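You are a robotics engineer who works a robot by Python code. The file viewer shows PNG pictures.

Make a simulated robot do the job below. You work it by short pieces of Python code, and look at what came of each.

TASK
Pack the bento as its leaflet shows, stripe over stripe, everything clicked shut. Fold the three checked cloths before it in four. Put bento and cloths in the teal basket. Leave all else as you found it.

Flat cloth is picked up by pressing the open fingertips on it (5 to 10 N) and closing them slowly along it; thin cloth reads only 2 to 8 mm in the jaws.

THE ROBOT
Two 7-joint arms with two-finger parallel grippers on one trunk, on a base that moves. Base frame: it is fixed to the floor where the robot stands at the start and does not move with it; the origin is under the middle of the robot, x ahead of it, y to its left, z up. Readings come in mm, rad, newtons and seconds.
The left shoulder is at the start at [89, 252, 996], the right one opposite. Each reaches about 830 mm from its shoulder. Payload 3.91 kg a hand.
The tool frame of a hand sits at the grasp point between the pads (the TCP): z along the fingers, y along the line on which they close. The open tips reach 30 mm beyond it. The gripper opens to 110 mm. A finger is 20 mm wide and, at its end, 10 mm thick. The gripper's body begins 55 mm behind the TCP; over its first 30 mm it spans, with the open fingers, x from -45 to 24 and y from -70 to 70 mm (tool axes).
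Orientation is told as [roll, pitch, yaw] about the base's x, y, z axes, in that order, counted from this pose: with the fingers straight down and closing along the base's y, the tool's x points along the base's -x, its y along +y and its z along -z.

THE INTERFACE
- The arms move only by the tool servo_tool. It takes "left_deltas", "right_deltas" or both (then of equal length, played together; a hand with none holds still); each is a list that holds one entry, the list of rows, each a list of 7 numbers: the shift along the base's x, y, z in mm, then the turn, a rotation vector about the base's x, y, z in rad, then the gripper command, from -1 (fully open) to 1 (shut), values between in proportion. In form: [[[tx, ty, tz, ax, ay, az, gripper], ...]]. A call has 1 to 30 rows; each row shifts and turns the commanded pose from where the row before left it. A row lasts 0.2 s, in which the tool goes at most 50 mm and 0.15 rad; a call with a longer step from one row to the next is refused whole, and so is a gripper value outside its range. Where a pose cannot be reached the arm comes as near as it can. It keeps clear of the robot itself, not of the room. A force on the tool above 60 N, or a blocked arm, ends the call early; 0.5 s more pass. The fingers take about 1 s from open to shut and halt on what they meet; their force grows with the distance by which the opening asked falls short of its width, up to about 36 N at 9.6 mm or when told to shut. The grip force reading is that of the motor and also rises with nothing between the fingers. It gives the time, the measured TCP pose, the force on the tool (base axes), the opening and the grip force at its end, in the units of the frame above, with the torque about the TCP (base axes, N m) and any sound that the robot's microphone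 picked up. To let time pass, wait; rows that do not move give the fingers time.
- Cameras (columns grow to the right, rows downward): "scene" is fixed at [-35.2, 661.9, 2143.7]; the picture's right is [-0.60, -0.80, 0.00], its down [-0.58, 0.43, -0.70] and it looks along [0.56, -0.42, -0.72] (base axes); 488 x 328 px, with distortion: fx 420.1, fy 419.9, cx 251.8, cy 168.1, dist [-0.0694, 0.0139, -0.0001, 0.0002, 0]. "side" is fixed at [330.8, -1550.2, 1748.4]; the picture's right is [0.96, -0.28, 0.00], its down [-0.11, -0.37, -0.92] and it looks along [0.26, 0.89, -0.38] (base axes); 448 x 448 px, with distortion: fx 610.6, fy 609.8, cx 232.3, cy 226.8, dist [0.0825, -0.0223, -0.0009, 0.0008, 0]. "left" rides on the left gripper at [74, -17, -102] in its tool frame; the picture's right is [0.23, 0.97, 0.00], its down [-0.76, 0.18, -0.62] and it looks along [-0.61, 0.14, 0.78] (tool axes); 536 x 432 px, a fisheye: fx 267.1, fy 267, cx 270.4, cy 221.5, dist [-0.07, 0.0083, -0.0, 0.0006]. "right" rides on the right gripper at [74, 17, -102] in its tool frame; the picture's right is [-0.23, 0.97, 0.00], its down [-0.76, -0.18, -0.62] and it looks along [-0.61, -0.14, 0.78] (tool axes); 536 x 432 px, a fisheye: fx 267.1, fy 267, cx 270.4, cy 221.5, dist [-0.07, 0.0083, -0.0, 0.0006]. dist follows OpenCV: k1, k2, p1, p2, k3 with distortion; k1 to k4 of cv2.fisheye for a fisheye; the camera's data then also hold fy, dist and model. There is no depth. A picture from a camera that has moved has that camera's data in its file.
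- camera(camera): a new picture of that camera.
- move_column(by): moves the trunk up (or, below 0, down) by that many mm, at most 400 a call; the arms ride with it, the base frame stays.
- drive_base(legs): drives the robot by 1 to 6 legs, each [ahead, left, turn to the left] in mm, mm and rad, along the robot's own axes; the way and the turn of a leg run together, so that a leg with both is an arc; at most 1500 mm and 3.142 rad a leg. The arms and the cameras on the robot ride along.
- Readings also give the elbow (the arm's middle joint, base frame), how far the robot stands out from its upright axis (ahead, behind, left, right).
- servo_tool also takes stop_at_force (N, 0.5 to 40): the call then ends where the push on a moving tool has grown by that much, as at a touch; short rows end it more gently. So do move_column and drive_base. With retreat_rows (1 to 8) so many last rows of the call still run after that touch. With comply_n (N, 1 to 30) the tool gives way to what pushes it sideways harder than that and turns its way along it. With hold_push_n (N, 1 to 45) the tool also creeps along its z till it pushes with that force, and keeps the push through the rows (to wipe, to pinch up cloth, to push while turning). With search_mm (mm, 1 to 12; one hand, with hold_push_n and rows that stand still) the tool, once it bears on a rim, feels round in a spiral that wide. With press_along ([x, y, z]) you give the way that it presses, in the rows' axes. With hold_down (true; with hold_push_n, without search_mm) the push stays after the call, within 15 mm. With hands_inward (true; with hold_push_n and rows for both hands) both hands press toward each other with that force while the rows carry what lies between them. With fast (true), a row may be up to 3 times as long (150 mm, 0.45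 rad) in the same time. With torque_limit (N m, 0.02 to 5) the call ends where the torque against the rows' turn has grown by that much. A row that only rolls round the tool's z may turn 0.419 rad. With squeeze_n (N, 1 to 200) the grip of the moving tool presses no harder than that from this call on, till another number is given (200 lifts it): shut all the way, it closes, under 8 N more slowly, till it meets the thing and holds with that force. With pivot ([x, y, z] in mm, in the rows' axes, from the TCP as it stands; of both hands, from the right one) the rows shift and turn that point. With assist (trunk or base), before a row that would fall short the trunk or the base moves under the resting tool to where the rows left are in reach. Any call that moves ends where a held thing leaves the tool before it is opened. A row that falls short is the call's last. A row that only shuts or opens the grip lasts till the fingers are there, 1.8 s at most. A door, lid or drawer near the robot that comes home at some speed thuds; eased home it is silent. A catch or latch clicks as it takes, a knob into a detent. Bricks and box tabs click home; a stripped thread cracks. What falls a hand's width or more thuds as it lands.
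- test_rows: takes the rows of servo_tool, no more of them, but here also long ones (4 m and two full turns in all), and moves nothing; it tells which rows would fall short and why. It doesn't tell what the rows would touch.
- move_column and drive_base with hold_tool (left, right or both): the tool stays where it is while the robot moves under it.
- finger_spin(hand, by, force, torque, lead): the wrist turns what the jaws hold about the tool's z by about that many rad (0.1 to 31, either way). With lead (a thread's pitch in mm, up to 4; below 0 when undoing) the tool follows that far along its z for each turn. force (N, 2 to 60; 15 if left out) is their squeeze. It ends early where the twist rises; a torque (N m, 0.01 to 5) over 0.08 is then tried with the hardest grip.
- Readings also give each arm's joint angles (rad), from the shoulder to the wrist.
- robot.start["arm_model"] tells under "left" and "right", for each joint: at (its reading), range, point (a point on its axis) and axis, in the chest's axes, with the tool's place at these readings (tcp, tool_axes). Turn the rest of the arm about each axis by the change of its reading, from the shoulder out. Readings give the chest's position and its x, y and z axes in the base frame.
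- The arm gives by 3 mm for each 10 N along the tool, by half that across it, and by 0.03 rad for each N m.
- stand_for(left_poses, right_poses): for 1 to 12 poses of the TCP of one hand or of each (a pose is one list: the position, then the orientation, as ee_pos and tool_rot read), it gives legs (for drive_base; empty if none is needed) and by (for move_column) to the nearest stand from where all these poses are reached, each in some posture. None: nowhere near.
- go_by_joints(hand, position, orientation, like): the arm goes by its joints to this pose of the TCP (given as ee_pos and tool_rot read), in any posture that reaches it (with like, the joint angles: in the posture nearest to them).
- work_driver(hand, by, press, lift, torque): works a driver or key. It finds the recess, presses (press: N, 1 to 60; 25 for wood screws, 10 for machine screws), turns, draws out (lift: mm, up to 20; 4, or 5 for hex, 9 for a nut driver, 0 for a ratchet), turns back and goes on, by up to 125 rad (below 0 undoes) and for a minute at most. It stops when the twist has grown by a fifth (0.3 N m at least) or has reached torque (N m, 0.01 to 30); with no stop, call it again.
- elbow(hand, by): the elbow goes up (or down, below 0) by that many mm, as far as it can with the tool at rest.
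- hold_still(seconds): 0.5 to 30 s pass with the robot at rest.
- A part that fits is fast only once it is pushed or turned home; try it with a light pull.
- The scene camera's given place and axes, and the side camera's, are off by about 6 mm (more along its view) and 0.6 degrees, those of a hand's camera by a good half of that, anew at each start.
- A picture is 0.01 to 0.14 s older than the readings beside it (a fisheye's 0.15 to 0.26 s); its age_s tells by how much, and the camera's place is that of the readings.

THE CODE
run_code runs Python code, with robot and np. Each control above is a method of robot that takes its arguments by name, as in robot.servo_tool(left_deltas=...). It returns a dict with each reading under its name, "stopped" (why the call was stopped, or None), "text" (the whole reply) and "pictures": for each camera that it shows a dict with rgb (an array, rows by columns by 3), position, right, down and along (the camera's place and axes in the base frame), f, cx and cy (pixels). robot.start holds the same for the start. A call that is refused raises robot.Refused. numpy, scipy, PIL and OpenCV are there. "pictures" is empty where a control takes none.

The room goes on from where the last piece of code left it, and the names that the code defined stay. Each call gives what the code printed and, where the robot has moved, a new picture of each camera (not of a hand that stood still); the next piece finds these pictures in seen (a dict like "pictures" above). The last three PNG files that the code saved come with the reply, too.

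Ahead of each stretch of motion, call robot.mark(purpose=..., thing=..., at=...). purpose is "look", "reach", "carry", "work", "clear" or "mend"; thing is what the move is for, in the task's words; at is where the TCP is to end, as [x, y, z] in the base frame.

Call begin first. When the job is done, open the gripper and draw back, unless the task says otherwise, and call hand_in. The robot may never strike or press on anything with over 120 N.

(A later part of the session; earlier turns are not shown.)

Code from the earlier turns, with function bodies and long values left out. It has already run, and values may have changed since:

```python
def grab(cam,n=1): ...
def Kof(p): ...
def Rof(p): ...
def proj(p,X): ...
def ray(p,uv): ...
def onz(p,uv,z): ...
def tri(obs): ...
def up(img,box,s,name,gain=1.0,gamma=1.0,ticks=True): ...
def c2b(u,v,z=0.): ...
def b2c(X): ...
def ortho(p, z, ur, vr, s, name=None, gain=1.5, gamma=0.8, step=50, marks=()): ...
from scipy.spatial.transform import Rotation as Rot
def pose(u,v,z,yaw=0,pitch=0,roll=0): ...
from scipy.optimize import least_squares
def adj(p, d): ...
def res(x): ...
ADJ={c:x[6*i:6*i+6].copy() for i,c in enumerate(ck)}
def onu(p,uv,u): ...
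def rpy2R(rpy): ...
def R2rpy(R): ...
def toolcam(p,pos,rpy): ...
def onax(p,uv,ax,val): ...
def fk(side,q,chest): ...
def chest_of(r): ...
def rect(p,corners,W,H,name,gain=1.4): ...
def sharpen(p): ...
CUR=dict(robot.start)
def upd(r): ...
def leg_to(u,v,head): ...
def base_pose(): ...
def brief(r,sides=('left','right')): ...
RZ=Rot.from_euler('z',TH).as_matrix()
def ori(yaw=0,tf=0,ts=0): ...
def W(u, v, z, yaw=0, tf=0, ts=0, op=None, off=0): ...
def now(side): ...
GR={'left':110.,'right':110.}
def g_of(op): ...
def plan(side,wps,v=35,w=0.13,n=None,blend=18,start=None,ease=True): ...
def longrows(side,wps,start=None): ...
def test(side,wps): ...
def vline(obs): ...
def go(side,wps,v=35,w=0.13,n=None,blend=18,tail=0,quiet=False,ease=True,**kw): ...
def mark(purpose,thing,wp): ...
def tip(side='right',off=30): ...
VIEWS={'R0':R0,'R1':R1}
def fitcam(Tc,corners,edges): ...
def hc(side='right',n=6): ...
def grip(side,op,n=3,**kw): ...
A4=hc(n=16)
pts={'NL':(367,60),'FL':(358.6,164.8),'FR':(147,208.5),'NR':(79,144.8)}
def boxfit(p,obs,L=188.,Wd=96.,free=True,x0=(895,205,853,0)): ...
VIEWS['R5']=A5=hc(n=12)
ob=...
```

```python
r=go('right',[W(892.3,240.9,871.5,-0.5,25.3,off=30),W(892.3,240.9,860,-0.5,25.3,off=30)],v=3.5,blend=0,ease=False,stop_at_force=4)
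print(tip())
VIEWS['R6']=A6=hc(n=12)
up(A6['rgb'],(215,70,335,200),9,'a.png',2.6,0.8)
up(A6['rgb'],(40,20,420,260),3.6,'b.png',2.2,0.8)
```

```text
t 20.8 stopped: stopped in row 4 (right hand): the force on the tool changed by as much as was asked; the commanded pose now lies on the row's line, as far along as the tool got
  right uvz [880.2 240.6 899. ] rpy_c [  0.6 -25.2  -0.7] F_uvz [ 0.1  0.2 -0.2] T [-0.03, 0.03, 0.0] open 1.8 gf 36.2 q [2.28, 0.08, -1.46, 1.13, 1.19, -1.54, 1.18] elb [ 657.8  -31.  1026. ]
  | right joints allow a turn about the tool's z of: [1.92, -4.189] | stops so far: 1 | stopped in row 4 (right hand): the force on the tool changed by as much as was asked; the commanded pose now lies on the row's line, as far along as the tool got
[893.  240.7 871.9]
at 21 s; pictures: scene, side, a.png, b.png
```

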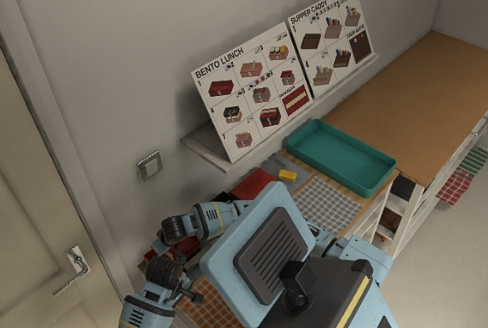

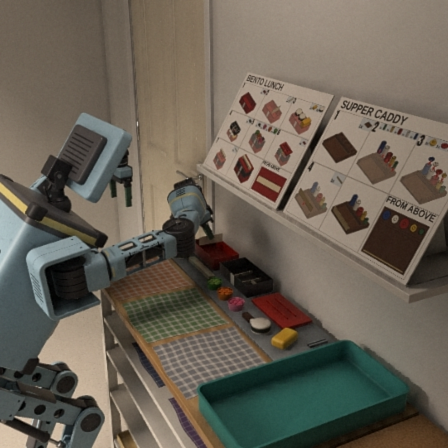

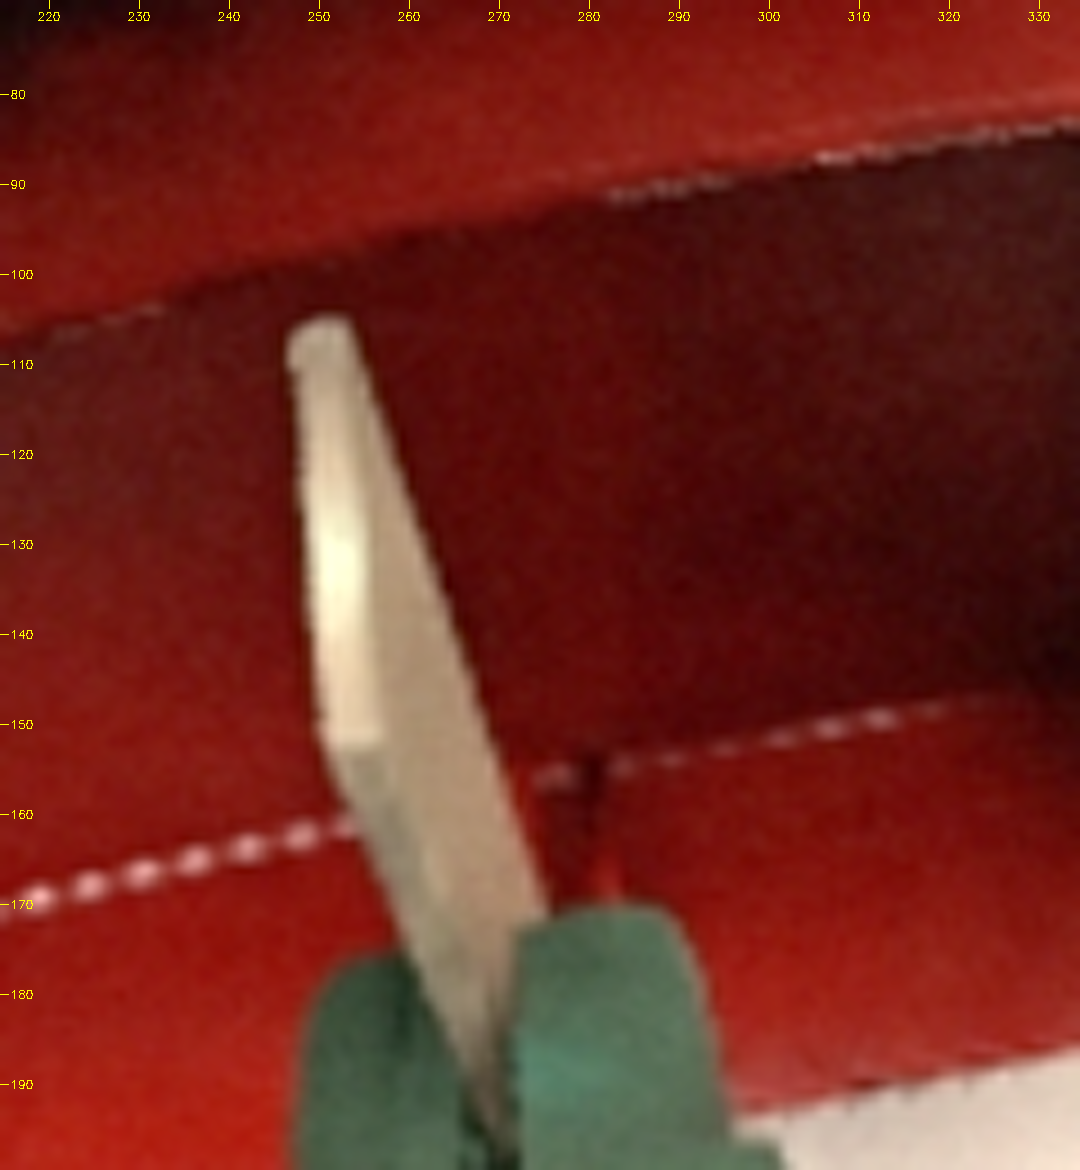

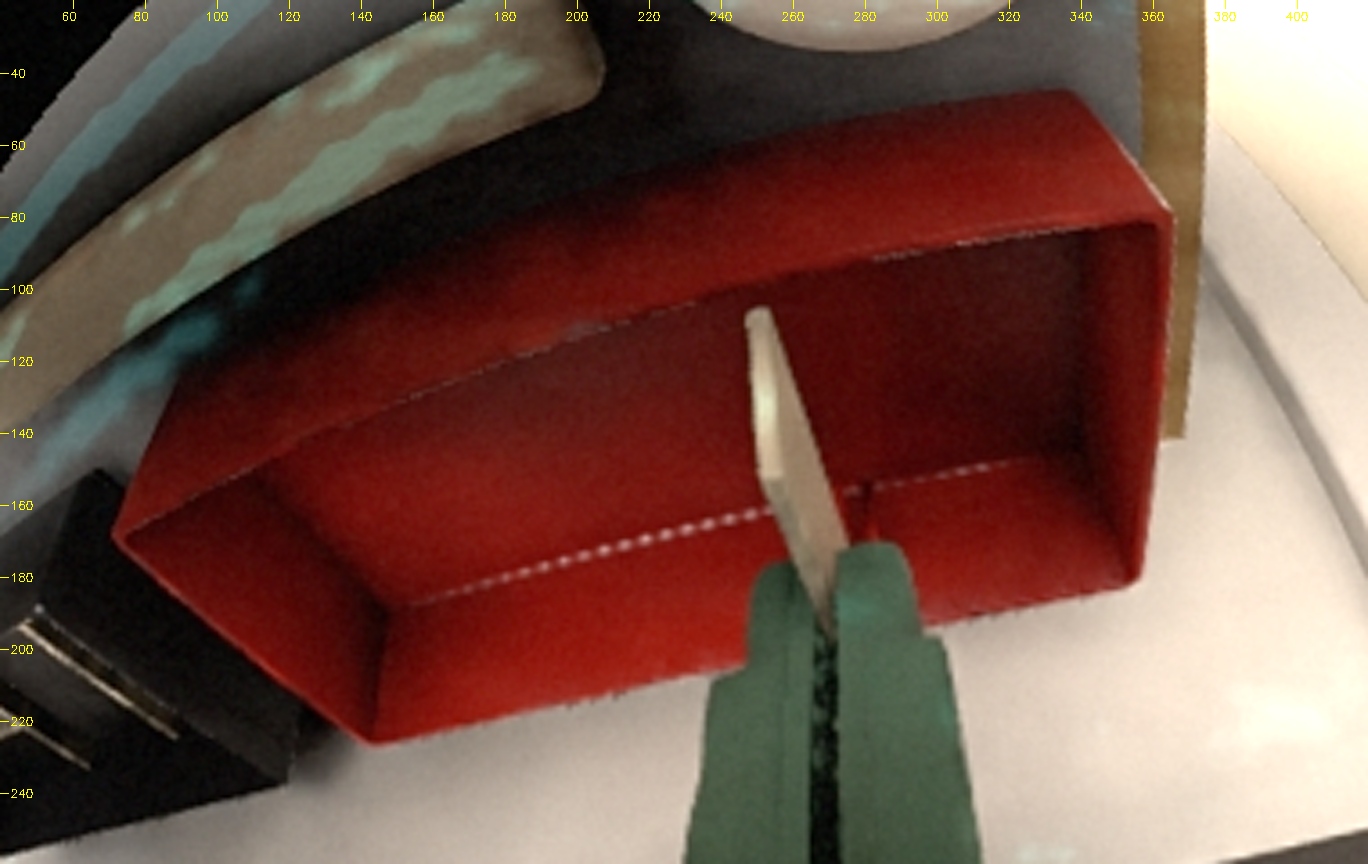

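```python
def rel(side,segs,op=None,quiet=False,**kw):
    # segs: list of (du,dv,dz,n[,rotvec in counter axes, deg])
    rows=[]; g=GR[side] if op is None else op
    for s in segs:
        d=c2b(*s[:3])/s[3]; a=RZ@np.radians(s[4])/s[3] if len(s)>4 else np.zeros(3)
        rows+=[[float(t) for t in np.r_[d,a,g_of(g)]]]*s[3]
    r=upd(robot.servo_tool(**{side+'_deltas':[rows]},**kw)); GR[side]=g
    if not quiet: brief(r,(side,)); print('  tip',tip(side))
    return r
print('inner rim',b2c(onz(A6,[(248,98.3),(290,90.5)],849.7)),'rib',onu(A6,[(280.5,155),(282.5,168)],938),'div',b2c(onz(A6,[(250,104.8)],850.5)))
r=rel('right',[(-1.9,0,0.3,1),(0,0,-11,5)],stop_at_force=4)
VIEWS['R7']=A7=hc(n=12)
up(A7['rgb'],(215,70,335,200),9,'a.png',2.6,0.8)
```

```text
inner rim [[844.4 241.2 849.7]
 [845.4 261.9 849.7]] rib [[938.  245.1 811.2]
 [938.  244.9 825.2]] div [[848.2 241.2 850.5]]
t 22.2 stopped: stopped in row 5 (right hand): the force on the tool changed by as much as was asked; the commanded pose now lies on the row's line, as far along as the tool got
  right uvz [877.2 241.4 897.7] rpy_c [  0.2 -24.9  -0.5] F_uvz [0.  0.2 0.6] T [-0.0, 0.03, -0.02] open 1.8 gf 36.0 q [2.28, 0.08, -1.46, 1.14, 1.19, -1.55, 1.18] elb [ 657.9  -30.  1025. ]
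  | right joints allow a turn about the tool's z of: [1.92, -4.189] | stops so far: 1 | stopped in row 5 (right hand): the force on the tool changed by as much as was asked; the commanded pose now lies on the row's line, as far along as the tool got
  tip [889.9 241.3 870.5]
at 22 s; pictures: scene, right, side, a.png
```

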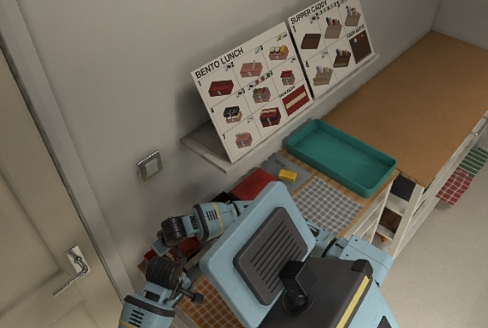

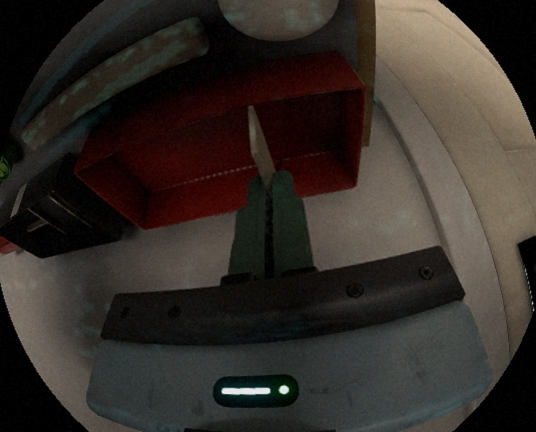

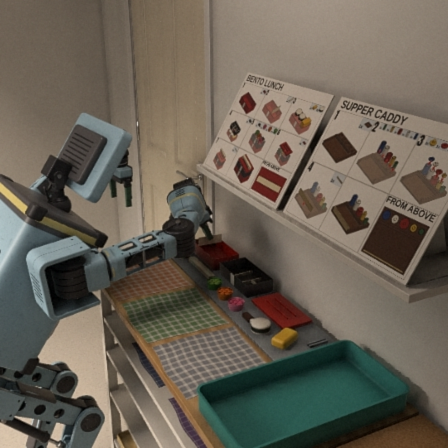

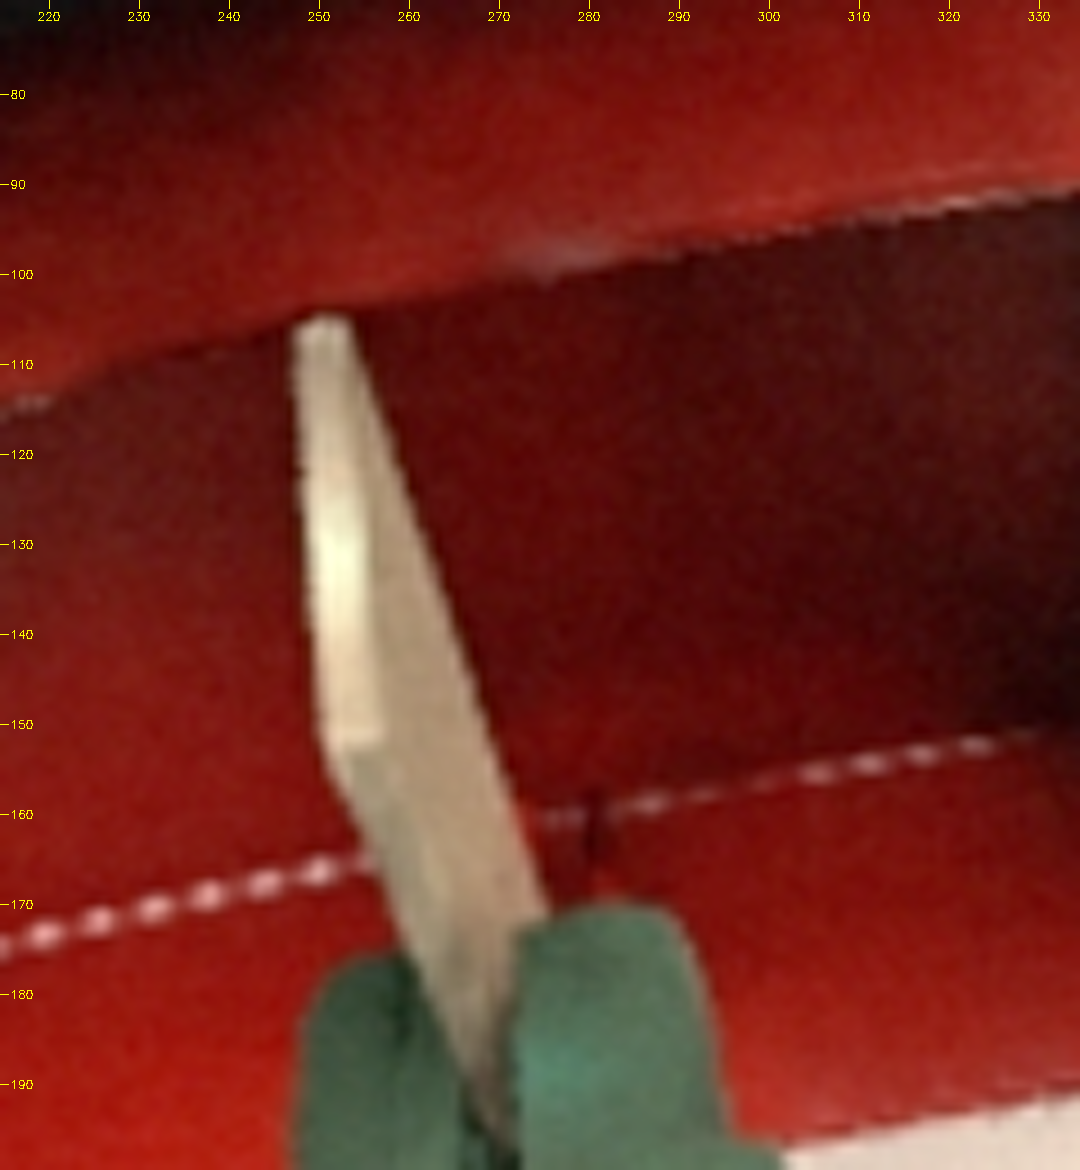

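```python
F0=np.array(CUR['right_force']);T0=np.array(CUR['right_ft_torque'])
r=rel('right',[(0,0,-1.6,2),(0,0,0,3)])
F=b2c(np.array(r['right_force'])-F0);T=b2c(np.array(r['right_ft_torque'])-T0); print(F,T.round(3).tolist())
VIEWS['R8']=A8=hc(n=12)
up(A8['rgb'],(215,70,335,200),9,'a.png',2.6,0.8)
Dn=adj(grab('side',12),ADJ['D']); up(Dn['rgb'],(180,205,250,275),14,'b.png',2.0,0.8)
```

```text
t 23.3 stopped: None
  right uvz [877.2 241.2 897.6] rpy_c [  0.3 -24.8  -0.6] F_uvz [0.7 0.1 4.1] T [0.03, 0.09, -0.01] open 1.8 gf 36.0 q [2.28, 0.08, -1.46, 1.14, 1.19, -1.55, 1.18] elb [ 657.9  -30.  1025. ]
  | right joints allow a turn about the tool's z of: [1.92, -4.189] | stops so far: 1
  tip [889.8 241.2 870.4]
[ 0.7 -0.1  3.5] [0.031, 0.055, 0.01]
at 23 s; pictures: scene, side, a.png, b.png
```

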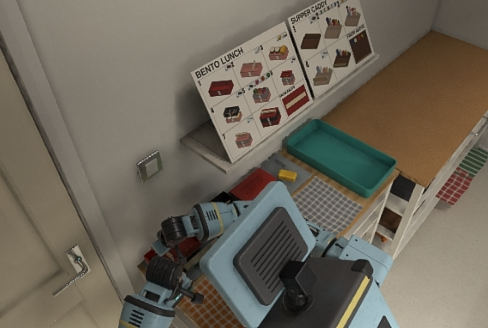

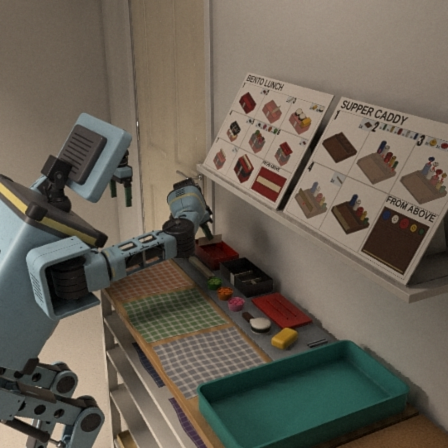

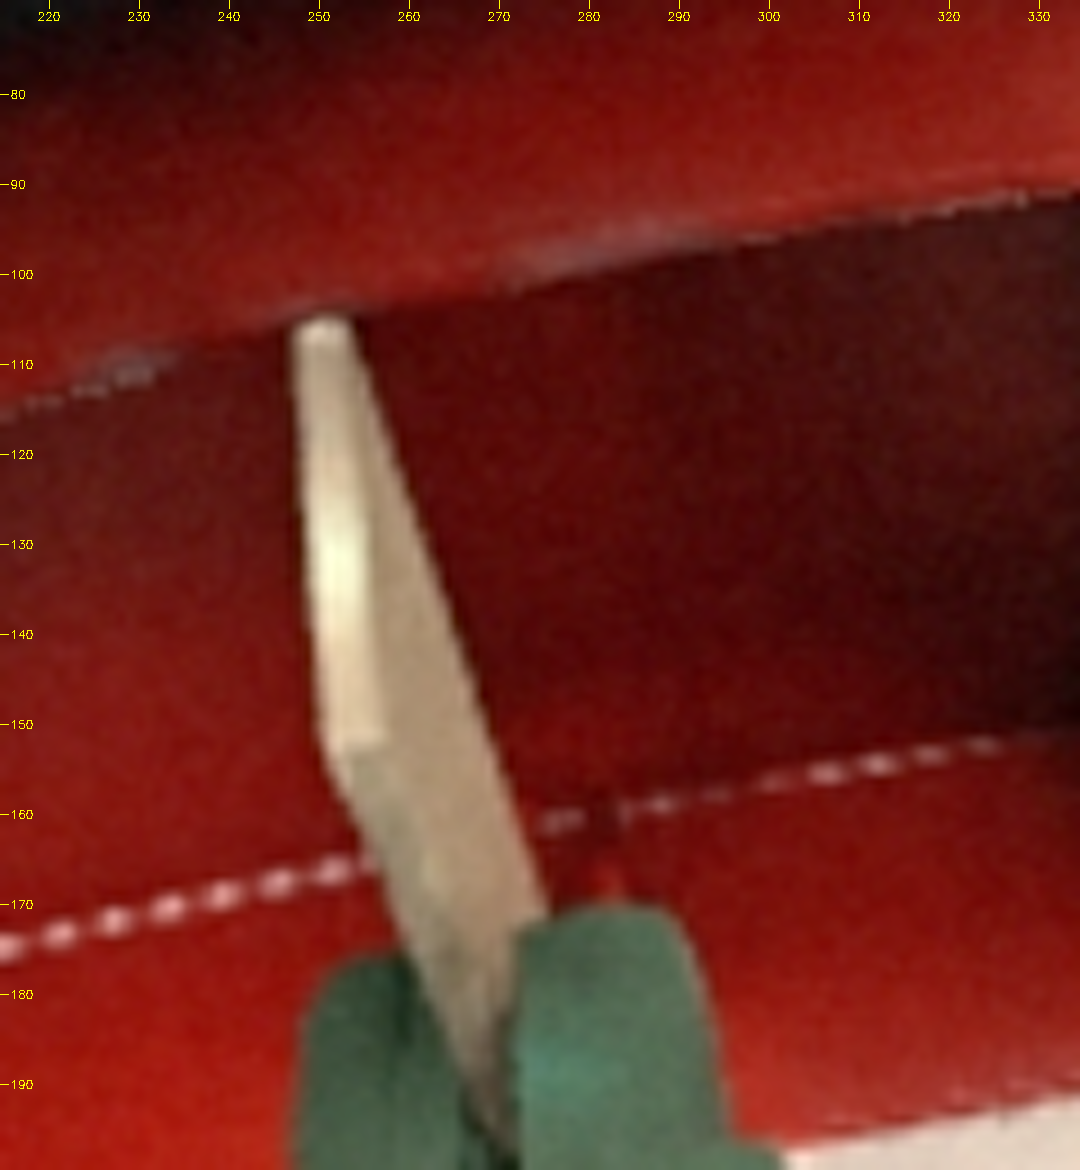

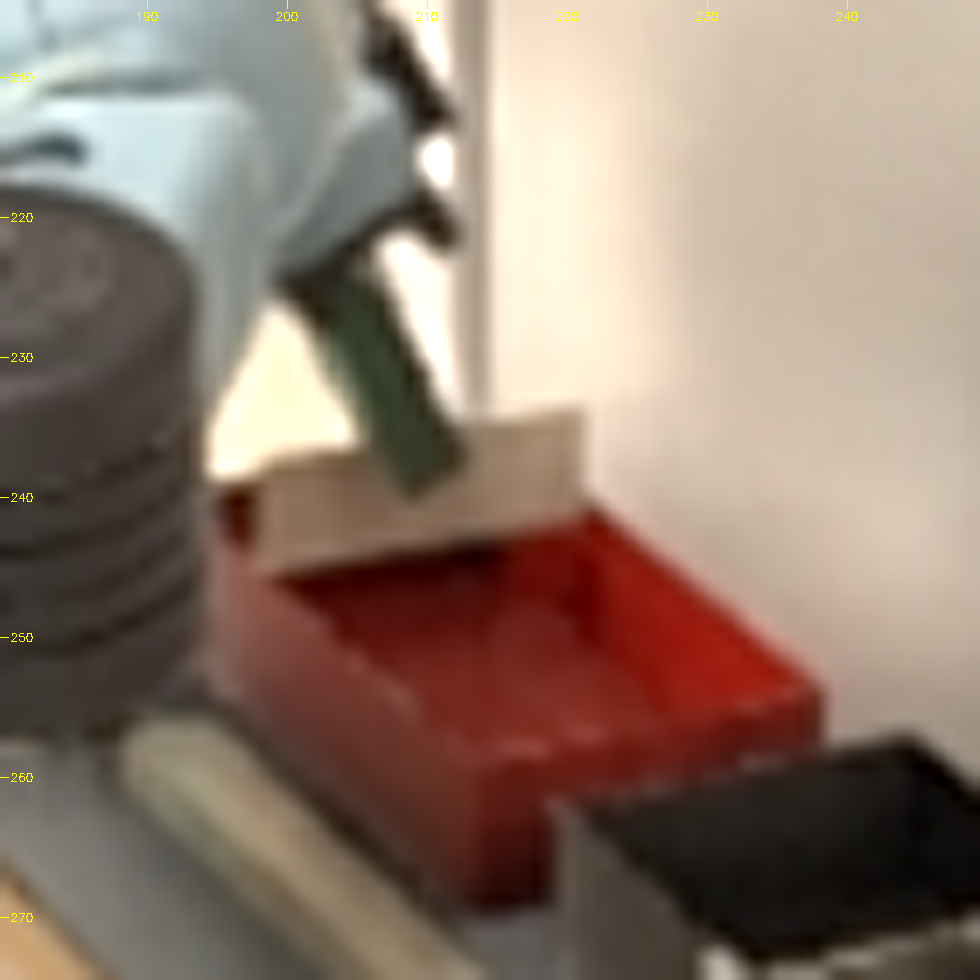

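```python
r=rel('right',[(0.3,0,2.2,1),(1.2,0,0,1),(0,0,0,1)])
r=rel('right',[(0,0,-12,6)],stop_at_force=5)
VIEWS['R9']=A9=hc(n=12)
up(A9['rgb'],(215,70,335,200),9,'a.png',2.6,0.8)
```

```text
t 24.0 stopped: None
  right uvz [879.1 240.5 898.3] rpy_c [  0.2 -24.9  -0.5] F_uvz [-0.1 -0.1 -0.3] T [0.01, -0.04, 0.0] open 1.8 gf 36.1 q [2.28, 0.08, -1.45, 1.13, 1.19, -1.55, 1.17] elb [ 656.9  -29.8 1026. ]
  | right joints allow a turn about the tool's z of: [1.92, -4.189] | stops so far: 1
  tip [891.7 240.5 871.1]
t 25.6 stopped: None
  right uvz [879.5 241.3 886.5] rpy_c [  0.2 -24.9  -0.5] F_uvz [-0.  -0.1  0.6] T [0.01, -0.02, -0.02] open 1.8 gf 35.7 q [2.26, 0.08, -1.46, 1.14, 1.18, -1.53, 1.18] elb [ 657.9  -30.2 1018.9]
  | right joints allow a turn about the tool's z of: [1.92, -4.189] | stops so far: 1
  tip [892.1 241.3 859.3]
at 26 s; pictures: scene, right, side, a.png
```

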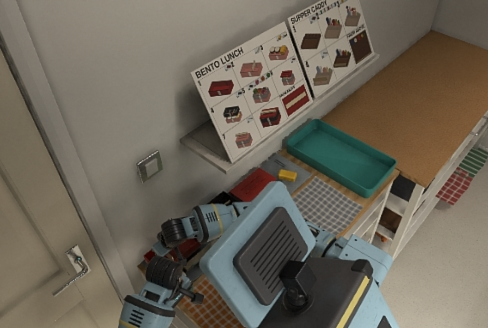

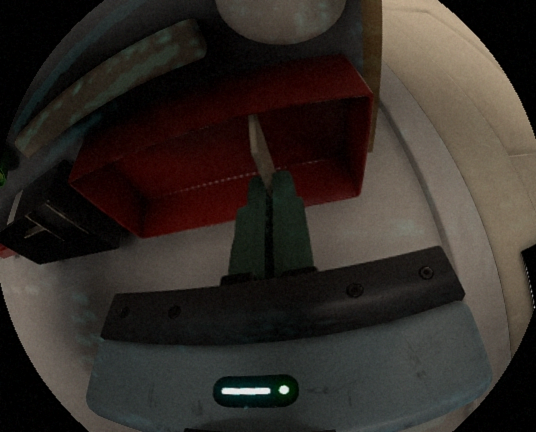

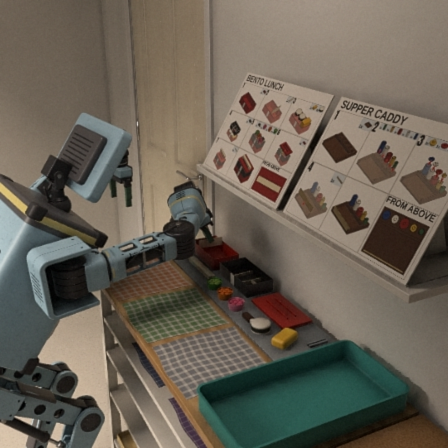

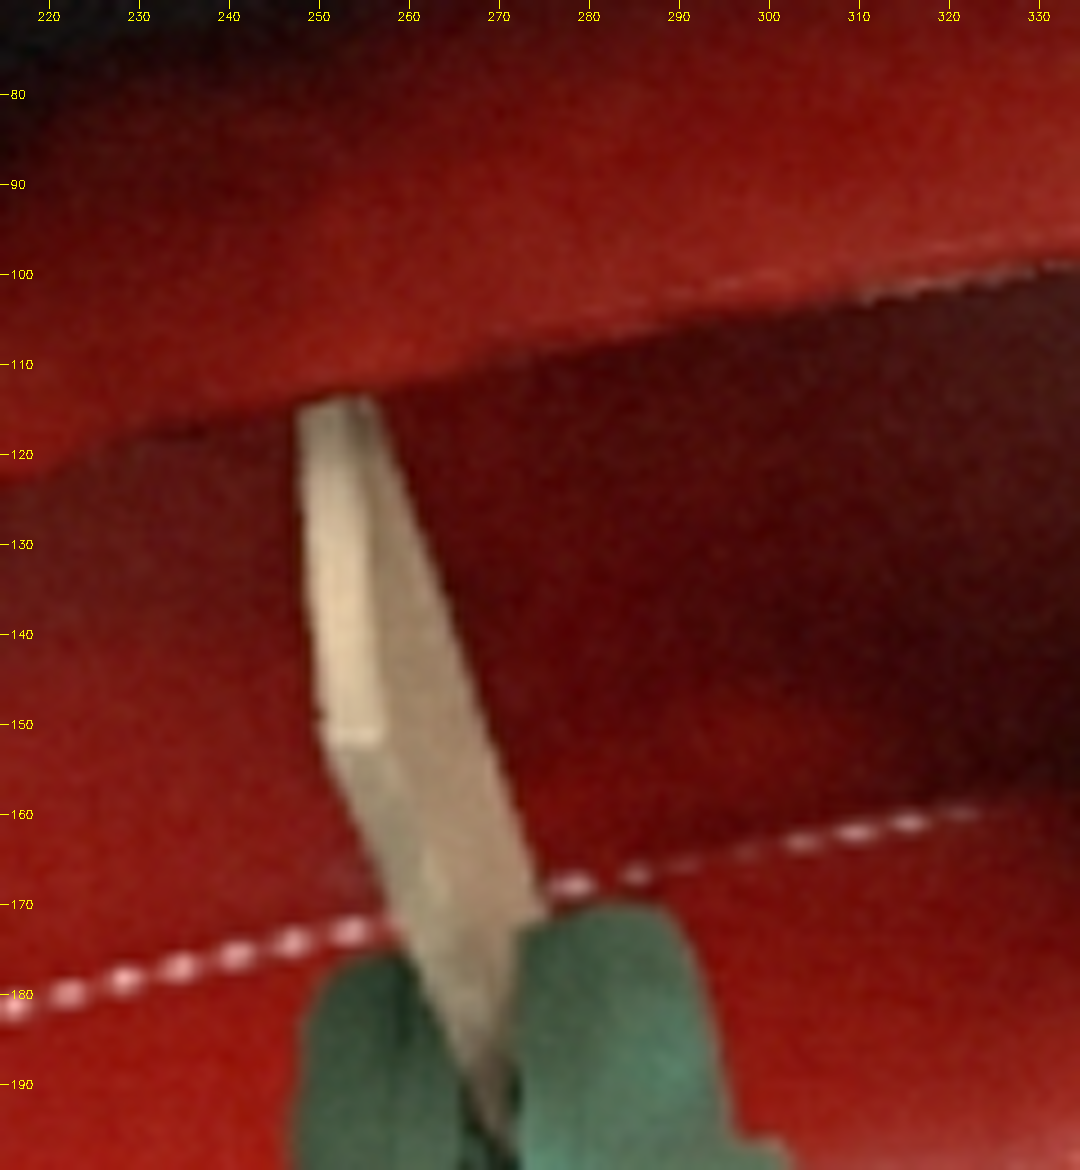

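```python
print('gap',onu(A9,[(278.3,168)],938.5),'div',b2c(onz(A9,[(253.7,152.3)],871)))
r=rel('right',[(0,0,-10,6),(0,0,-24,8)],stop_at_force=5)
VIEWS['R10']=A10=hc(n=12)
up(A10['rgb'],(215,100,335,230),9,'a.png',2.6,0.8)
```

```text
gap [[938.5 241.5 809.8]] div [[846.6 241.5 871. ]]
t 26.9 stopped: stopped in row 4 (right hand): the force on the tool changed by as much as was asked; the commanded pose now lies on the row's line, as far along as the tool got
  right uvz [878.7 241.1 886. ] rpy_c [  0.3 -25.3  -0.6] F_uvz [-0.  -0.2  1.1] T [-0.01, -0.07, 0.02] open 1.8 gf 36.1 q [2.26, 0.08, -1.46, 1.15, 1.17, -1.53, 1.18] elb [ 658.8  -31.1 1018.1]
  | right joints allow a turn about the tool's z of: [1.92, -4.189] | stops so far: 1 | stopped in row 4 (right hand): the force on the tool changed by as much as was asked; the commanded pose now lies on the row's line, as far along as the tool got
  tip [891.5 241.1 858.9]
at 27 s; pictures: scene, side, a.png
```

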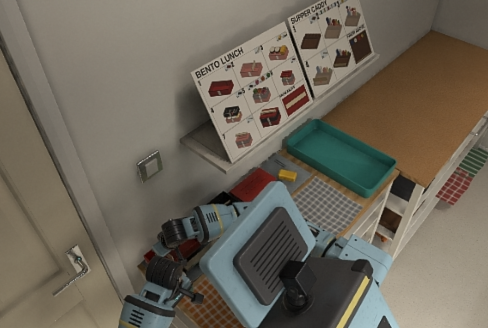

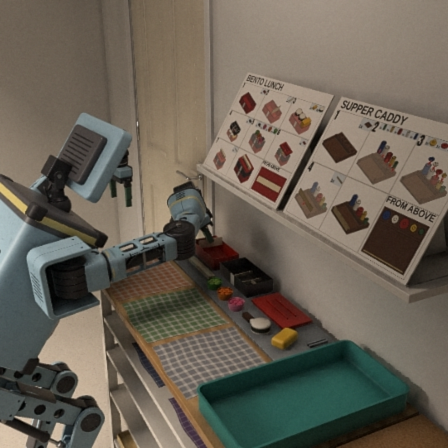

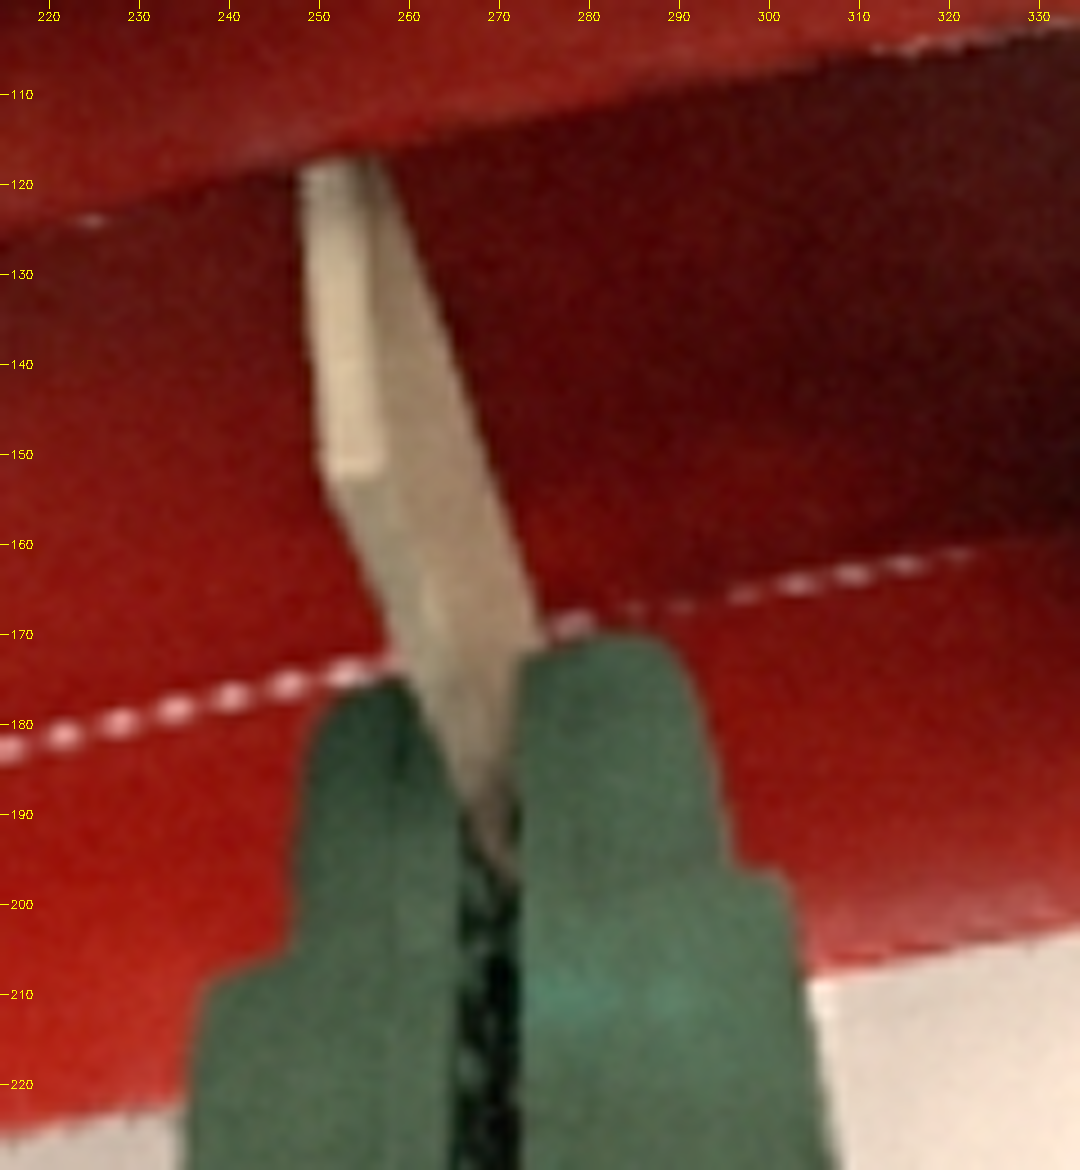

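```python
print('ribs A6',onu(A6,[(280.5,155),(282.5,168),(272,156.5)],937),'A5',onu(A5,[(276.3,152),(279.3,168)],937))
robot.mark(purpose='work',thing='divider',at=[float(a) for a in W(892,242,829,0,25,off=30)[0]])
r=rel('right',[(0,0,0,1),(0,1.8,0,6),(0,0,0,2)],hold_push_n=3,press_along=[0,0,-1])
VIEWS['R11']=A11=hc(n=12)
up(A11['rgb'],(215,100,335,230),9,'a.png',2.6,0.8)
```

```text
ribs A6 [[937.  245.2 812.1]
 [937.  245.  826. ]
 [937.  237.9 811.7]] A5 [[937.  243.8 810.4]
 [937.  244.3 827.7]]
t 29.0 stopped: None
  right uvz [878.7 243.3 881.1] rpy_c [  0.2 -25.2  -0.5] F_uvz [ 0.1 -0.2 -0.1] T [0.01, 0.01, 0.01] open 1.8 gf 36.1 q [2.25, 0.08, -1.46, 1.14, 1.16, -1.53, 1.19] elb [ 658.1  -29.  1014.9]
  | right joints allow a turn about the tool's z of: [1.92, -4.189] | stops so far: 1
  tip [891.5 243.3 854. ]
at 29 s; pictures: scene, right, side, a.png
```

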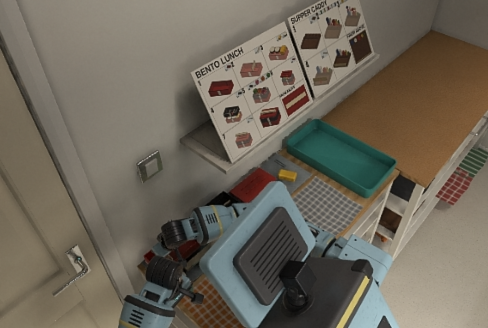

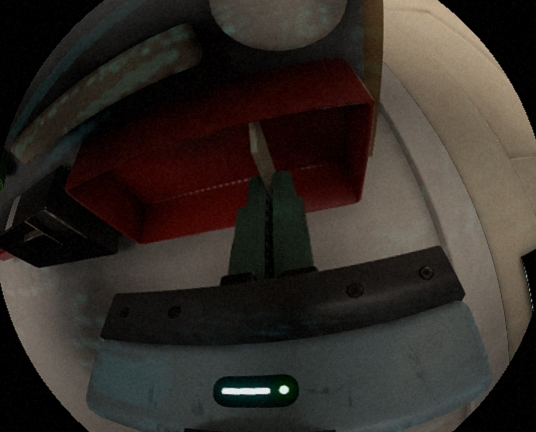

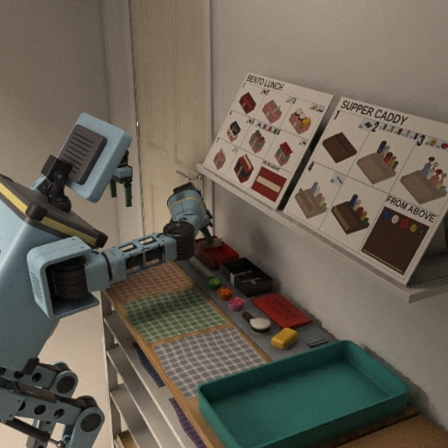

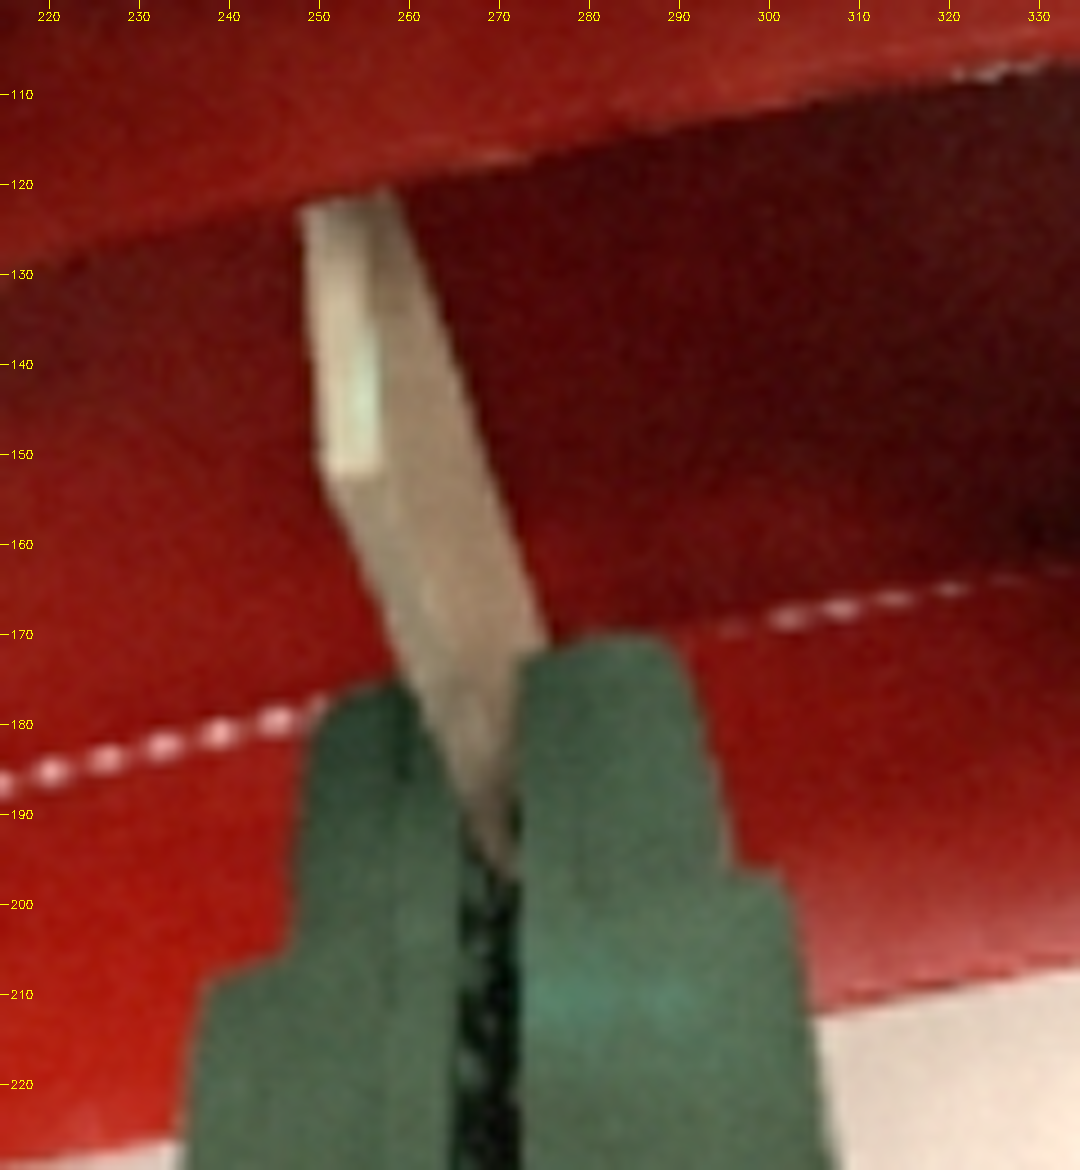

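```python
r=rel('right',[(0,0,-20,5),(0,0,-12,6)],stop_at_force=16)
print(r['text'][-400:])
VIEWS['R12']=A12=hc(n=8)
up(A12['rgb'],(200,100,350,240),8,'a.png',2.6,0.8)
```

```text
t 32.1 stopped: stopped in row 11 (right hand): the force on the tool changed by as much as was asked; the commanded pose now lies on the row's line, as far along as the tool got
  right uvz [879.2 242.8 859. ] rpy_c [  0.6 -26.1  -0.6] F_uvz [-0.2  0.6  3.3] T [-0.01, -0.19, 0.01] open 1.8 gf 36.7 q [2.21, 0.09, -1.47, 1.17, 1.12, -1.5, 1.21] elb [ 659.2  -33.3 1000.9]
  | right joints allow a turn about the tool's z of: [2.269, -4.189] | stops so far: 1 | stopped in row 11 (right hand): the force on the tool changed by as much as was asked; the commanded pose now lies on the row's line, as far along as the tool got
  tip [892.4 243.  832.1]
, 261.0]
robot x, y, heading: [173.1, 199.4, 0.326]
stands out: [700.0, 320.0, 510.0, 320.0]
chest position: [240.3, 223.5, 1006.1]
chest axes: [[0.7667, 0.2579, -0.5879], [-0.3189, 0.9478, 0.0], [0.5572, 0.1875, 0.8089]]
stops so far: 1
stopped in row 11 (right hand): the force on the tool changed by as much as was asked; the commanded pose now lies on the row's line, as far along as the tool got
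at 32 s; pictures: scene, right, side, a.png
```

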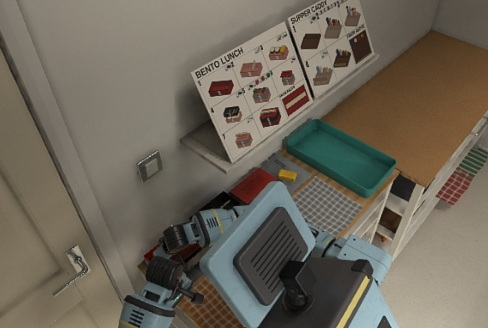

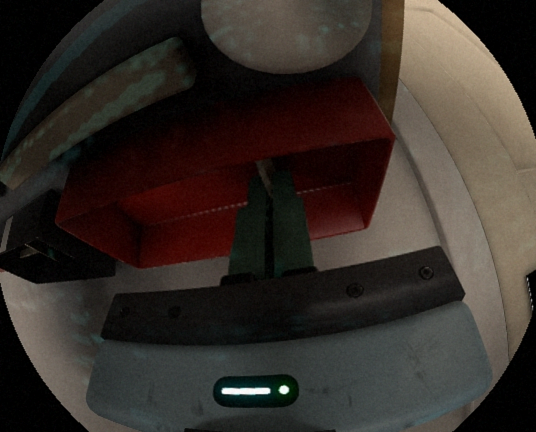

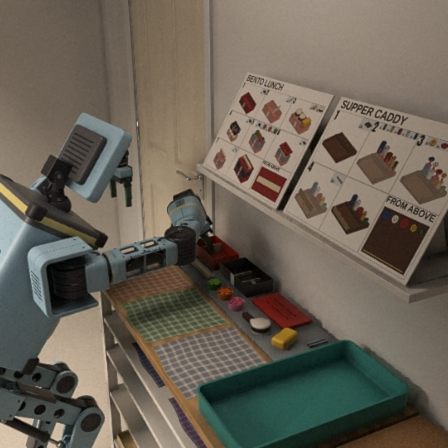

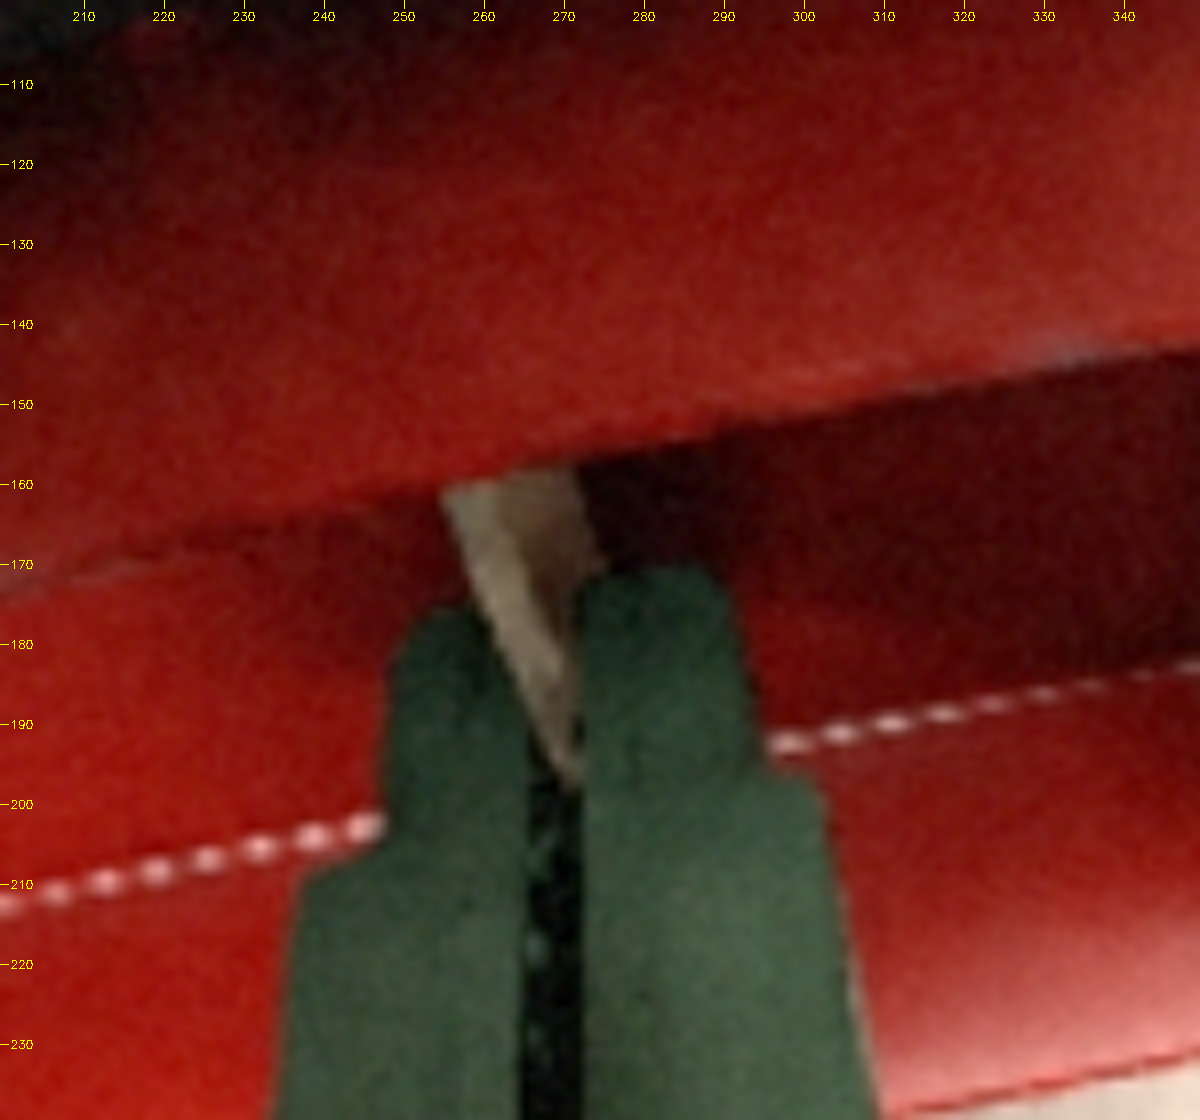

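```python
r=rel('right',[(0,0,-3,3),(0,0,0,2)])
r=rel('right',[(0,0,-3,3),(0,0,0,2)])
```

```text
t 33.1 stopped: None
  right uvz [879.  242.8 859. ] rpy_c [  0.4 -26.   -0.6] F_uvz [-1.6 -0.3  8.2] T [-0.03, -0.46, -0.04] open 1.8 gf 36.1 q [2.21, 0.08, -1.47, 1.16, 1.12, -1.5, 1.21] elb [ 658.4  -32.1 1000.9]
  | right joints allow a turn about the tool's z of: [2.269, -4.189] | stops so far: 1
  tip [892.2 242.9 832. ]
t 34.2 stopped: None
  right uvz [878.8 242.9 858.6] rpy_c [  0.4 -26.4  -0.6] F_uvz [-1.3 -0.5 11.3] T [-0.05, -0.56, -0.03] open 1.8 gf 36.0 q [2.21, 0.09, -1.47, 1.17, 1.11, -1.5, 1.21] elb [ 659.5  -32.5 1000. ]
  | right joints allow a turn about the tool's z of: [2.269, -4.189] | stops so far: 1
  tip [892.2 242.9 831.7]
at 34 s; pictures: scene, side
```

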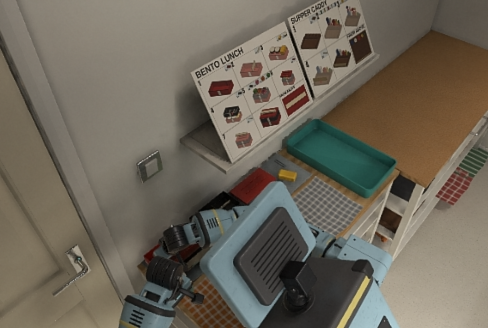

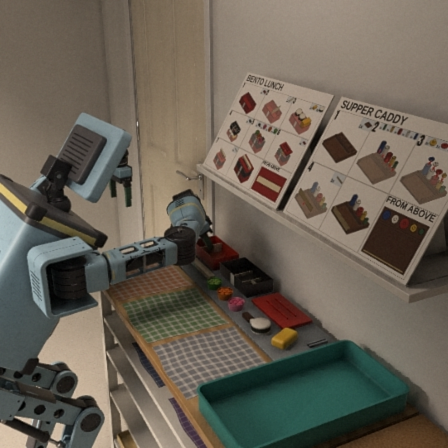

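```python
VIEWS['R13']=A13=hc(n=12)
up(A13['rgb'],(200,130,350,240),8,'a.png',3.2,0.7)
Dn=adj(grab('side',20),ADJ['D']); up(Dn['rgb'],(185,220,245,275),18,'b.png',2.2,0.7)
Sn=adj(grab('scene',20),ADJ['S']); up(Sn['rgb'],(135,215,215,290),14,'c.png',2.2,0.7)
```

```text
at 34 s; pictures: a.png, b.png, c.png
```

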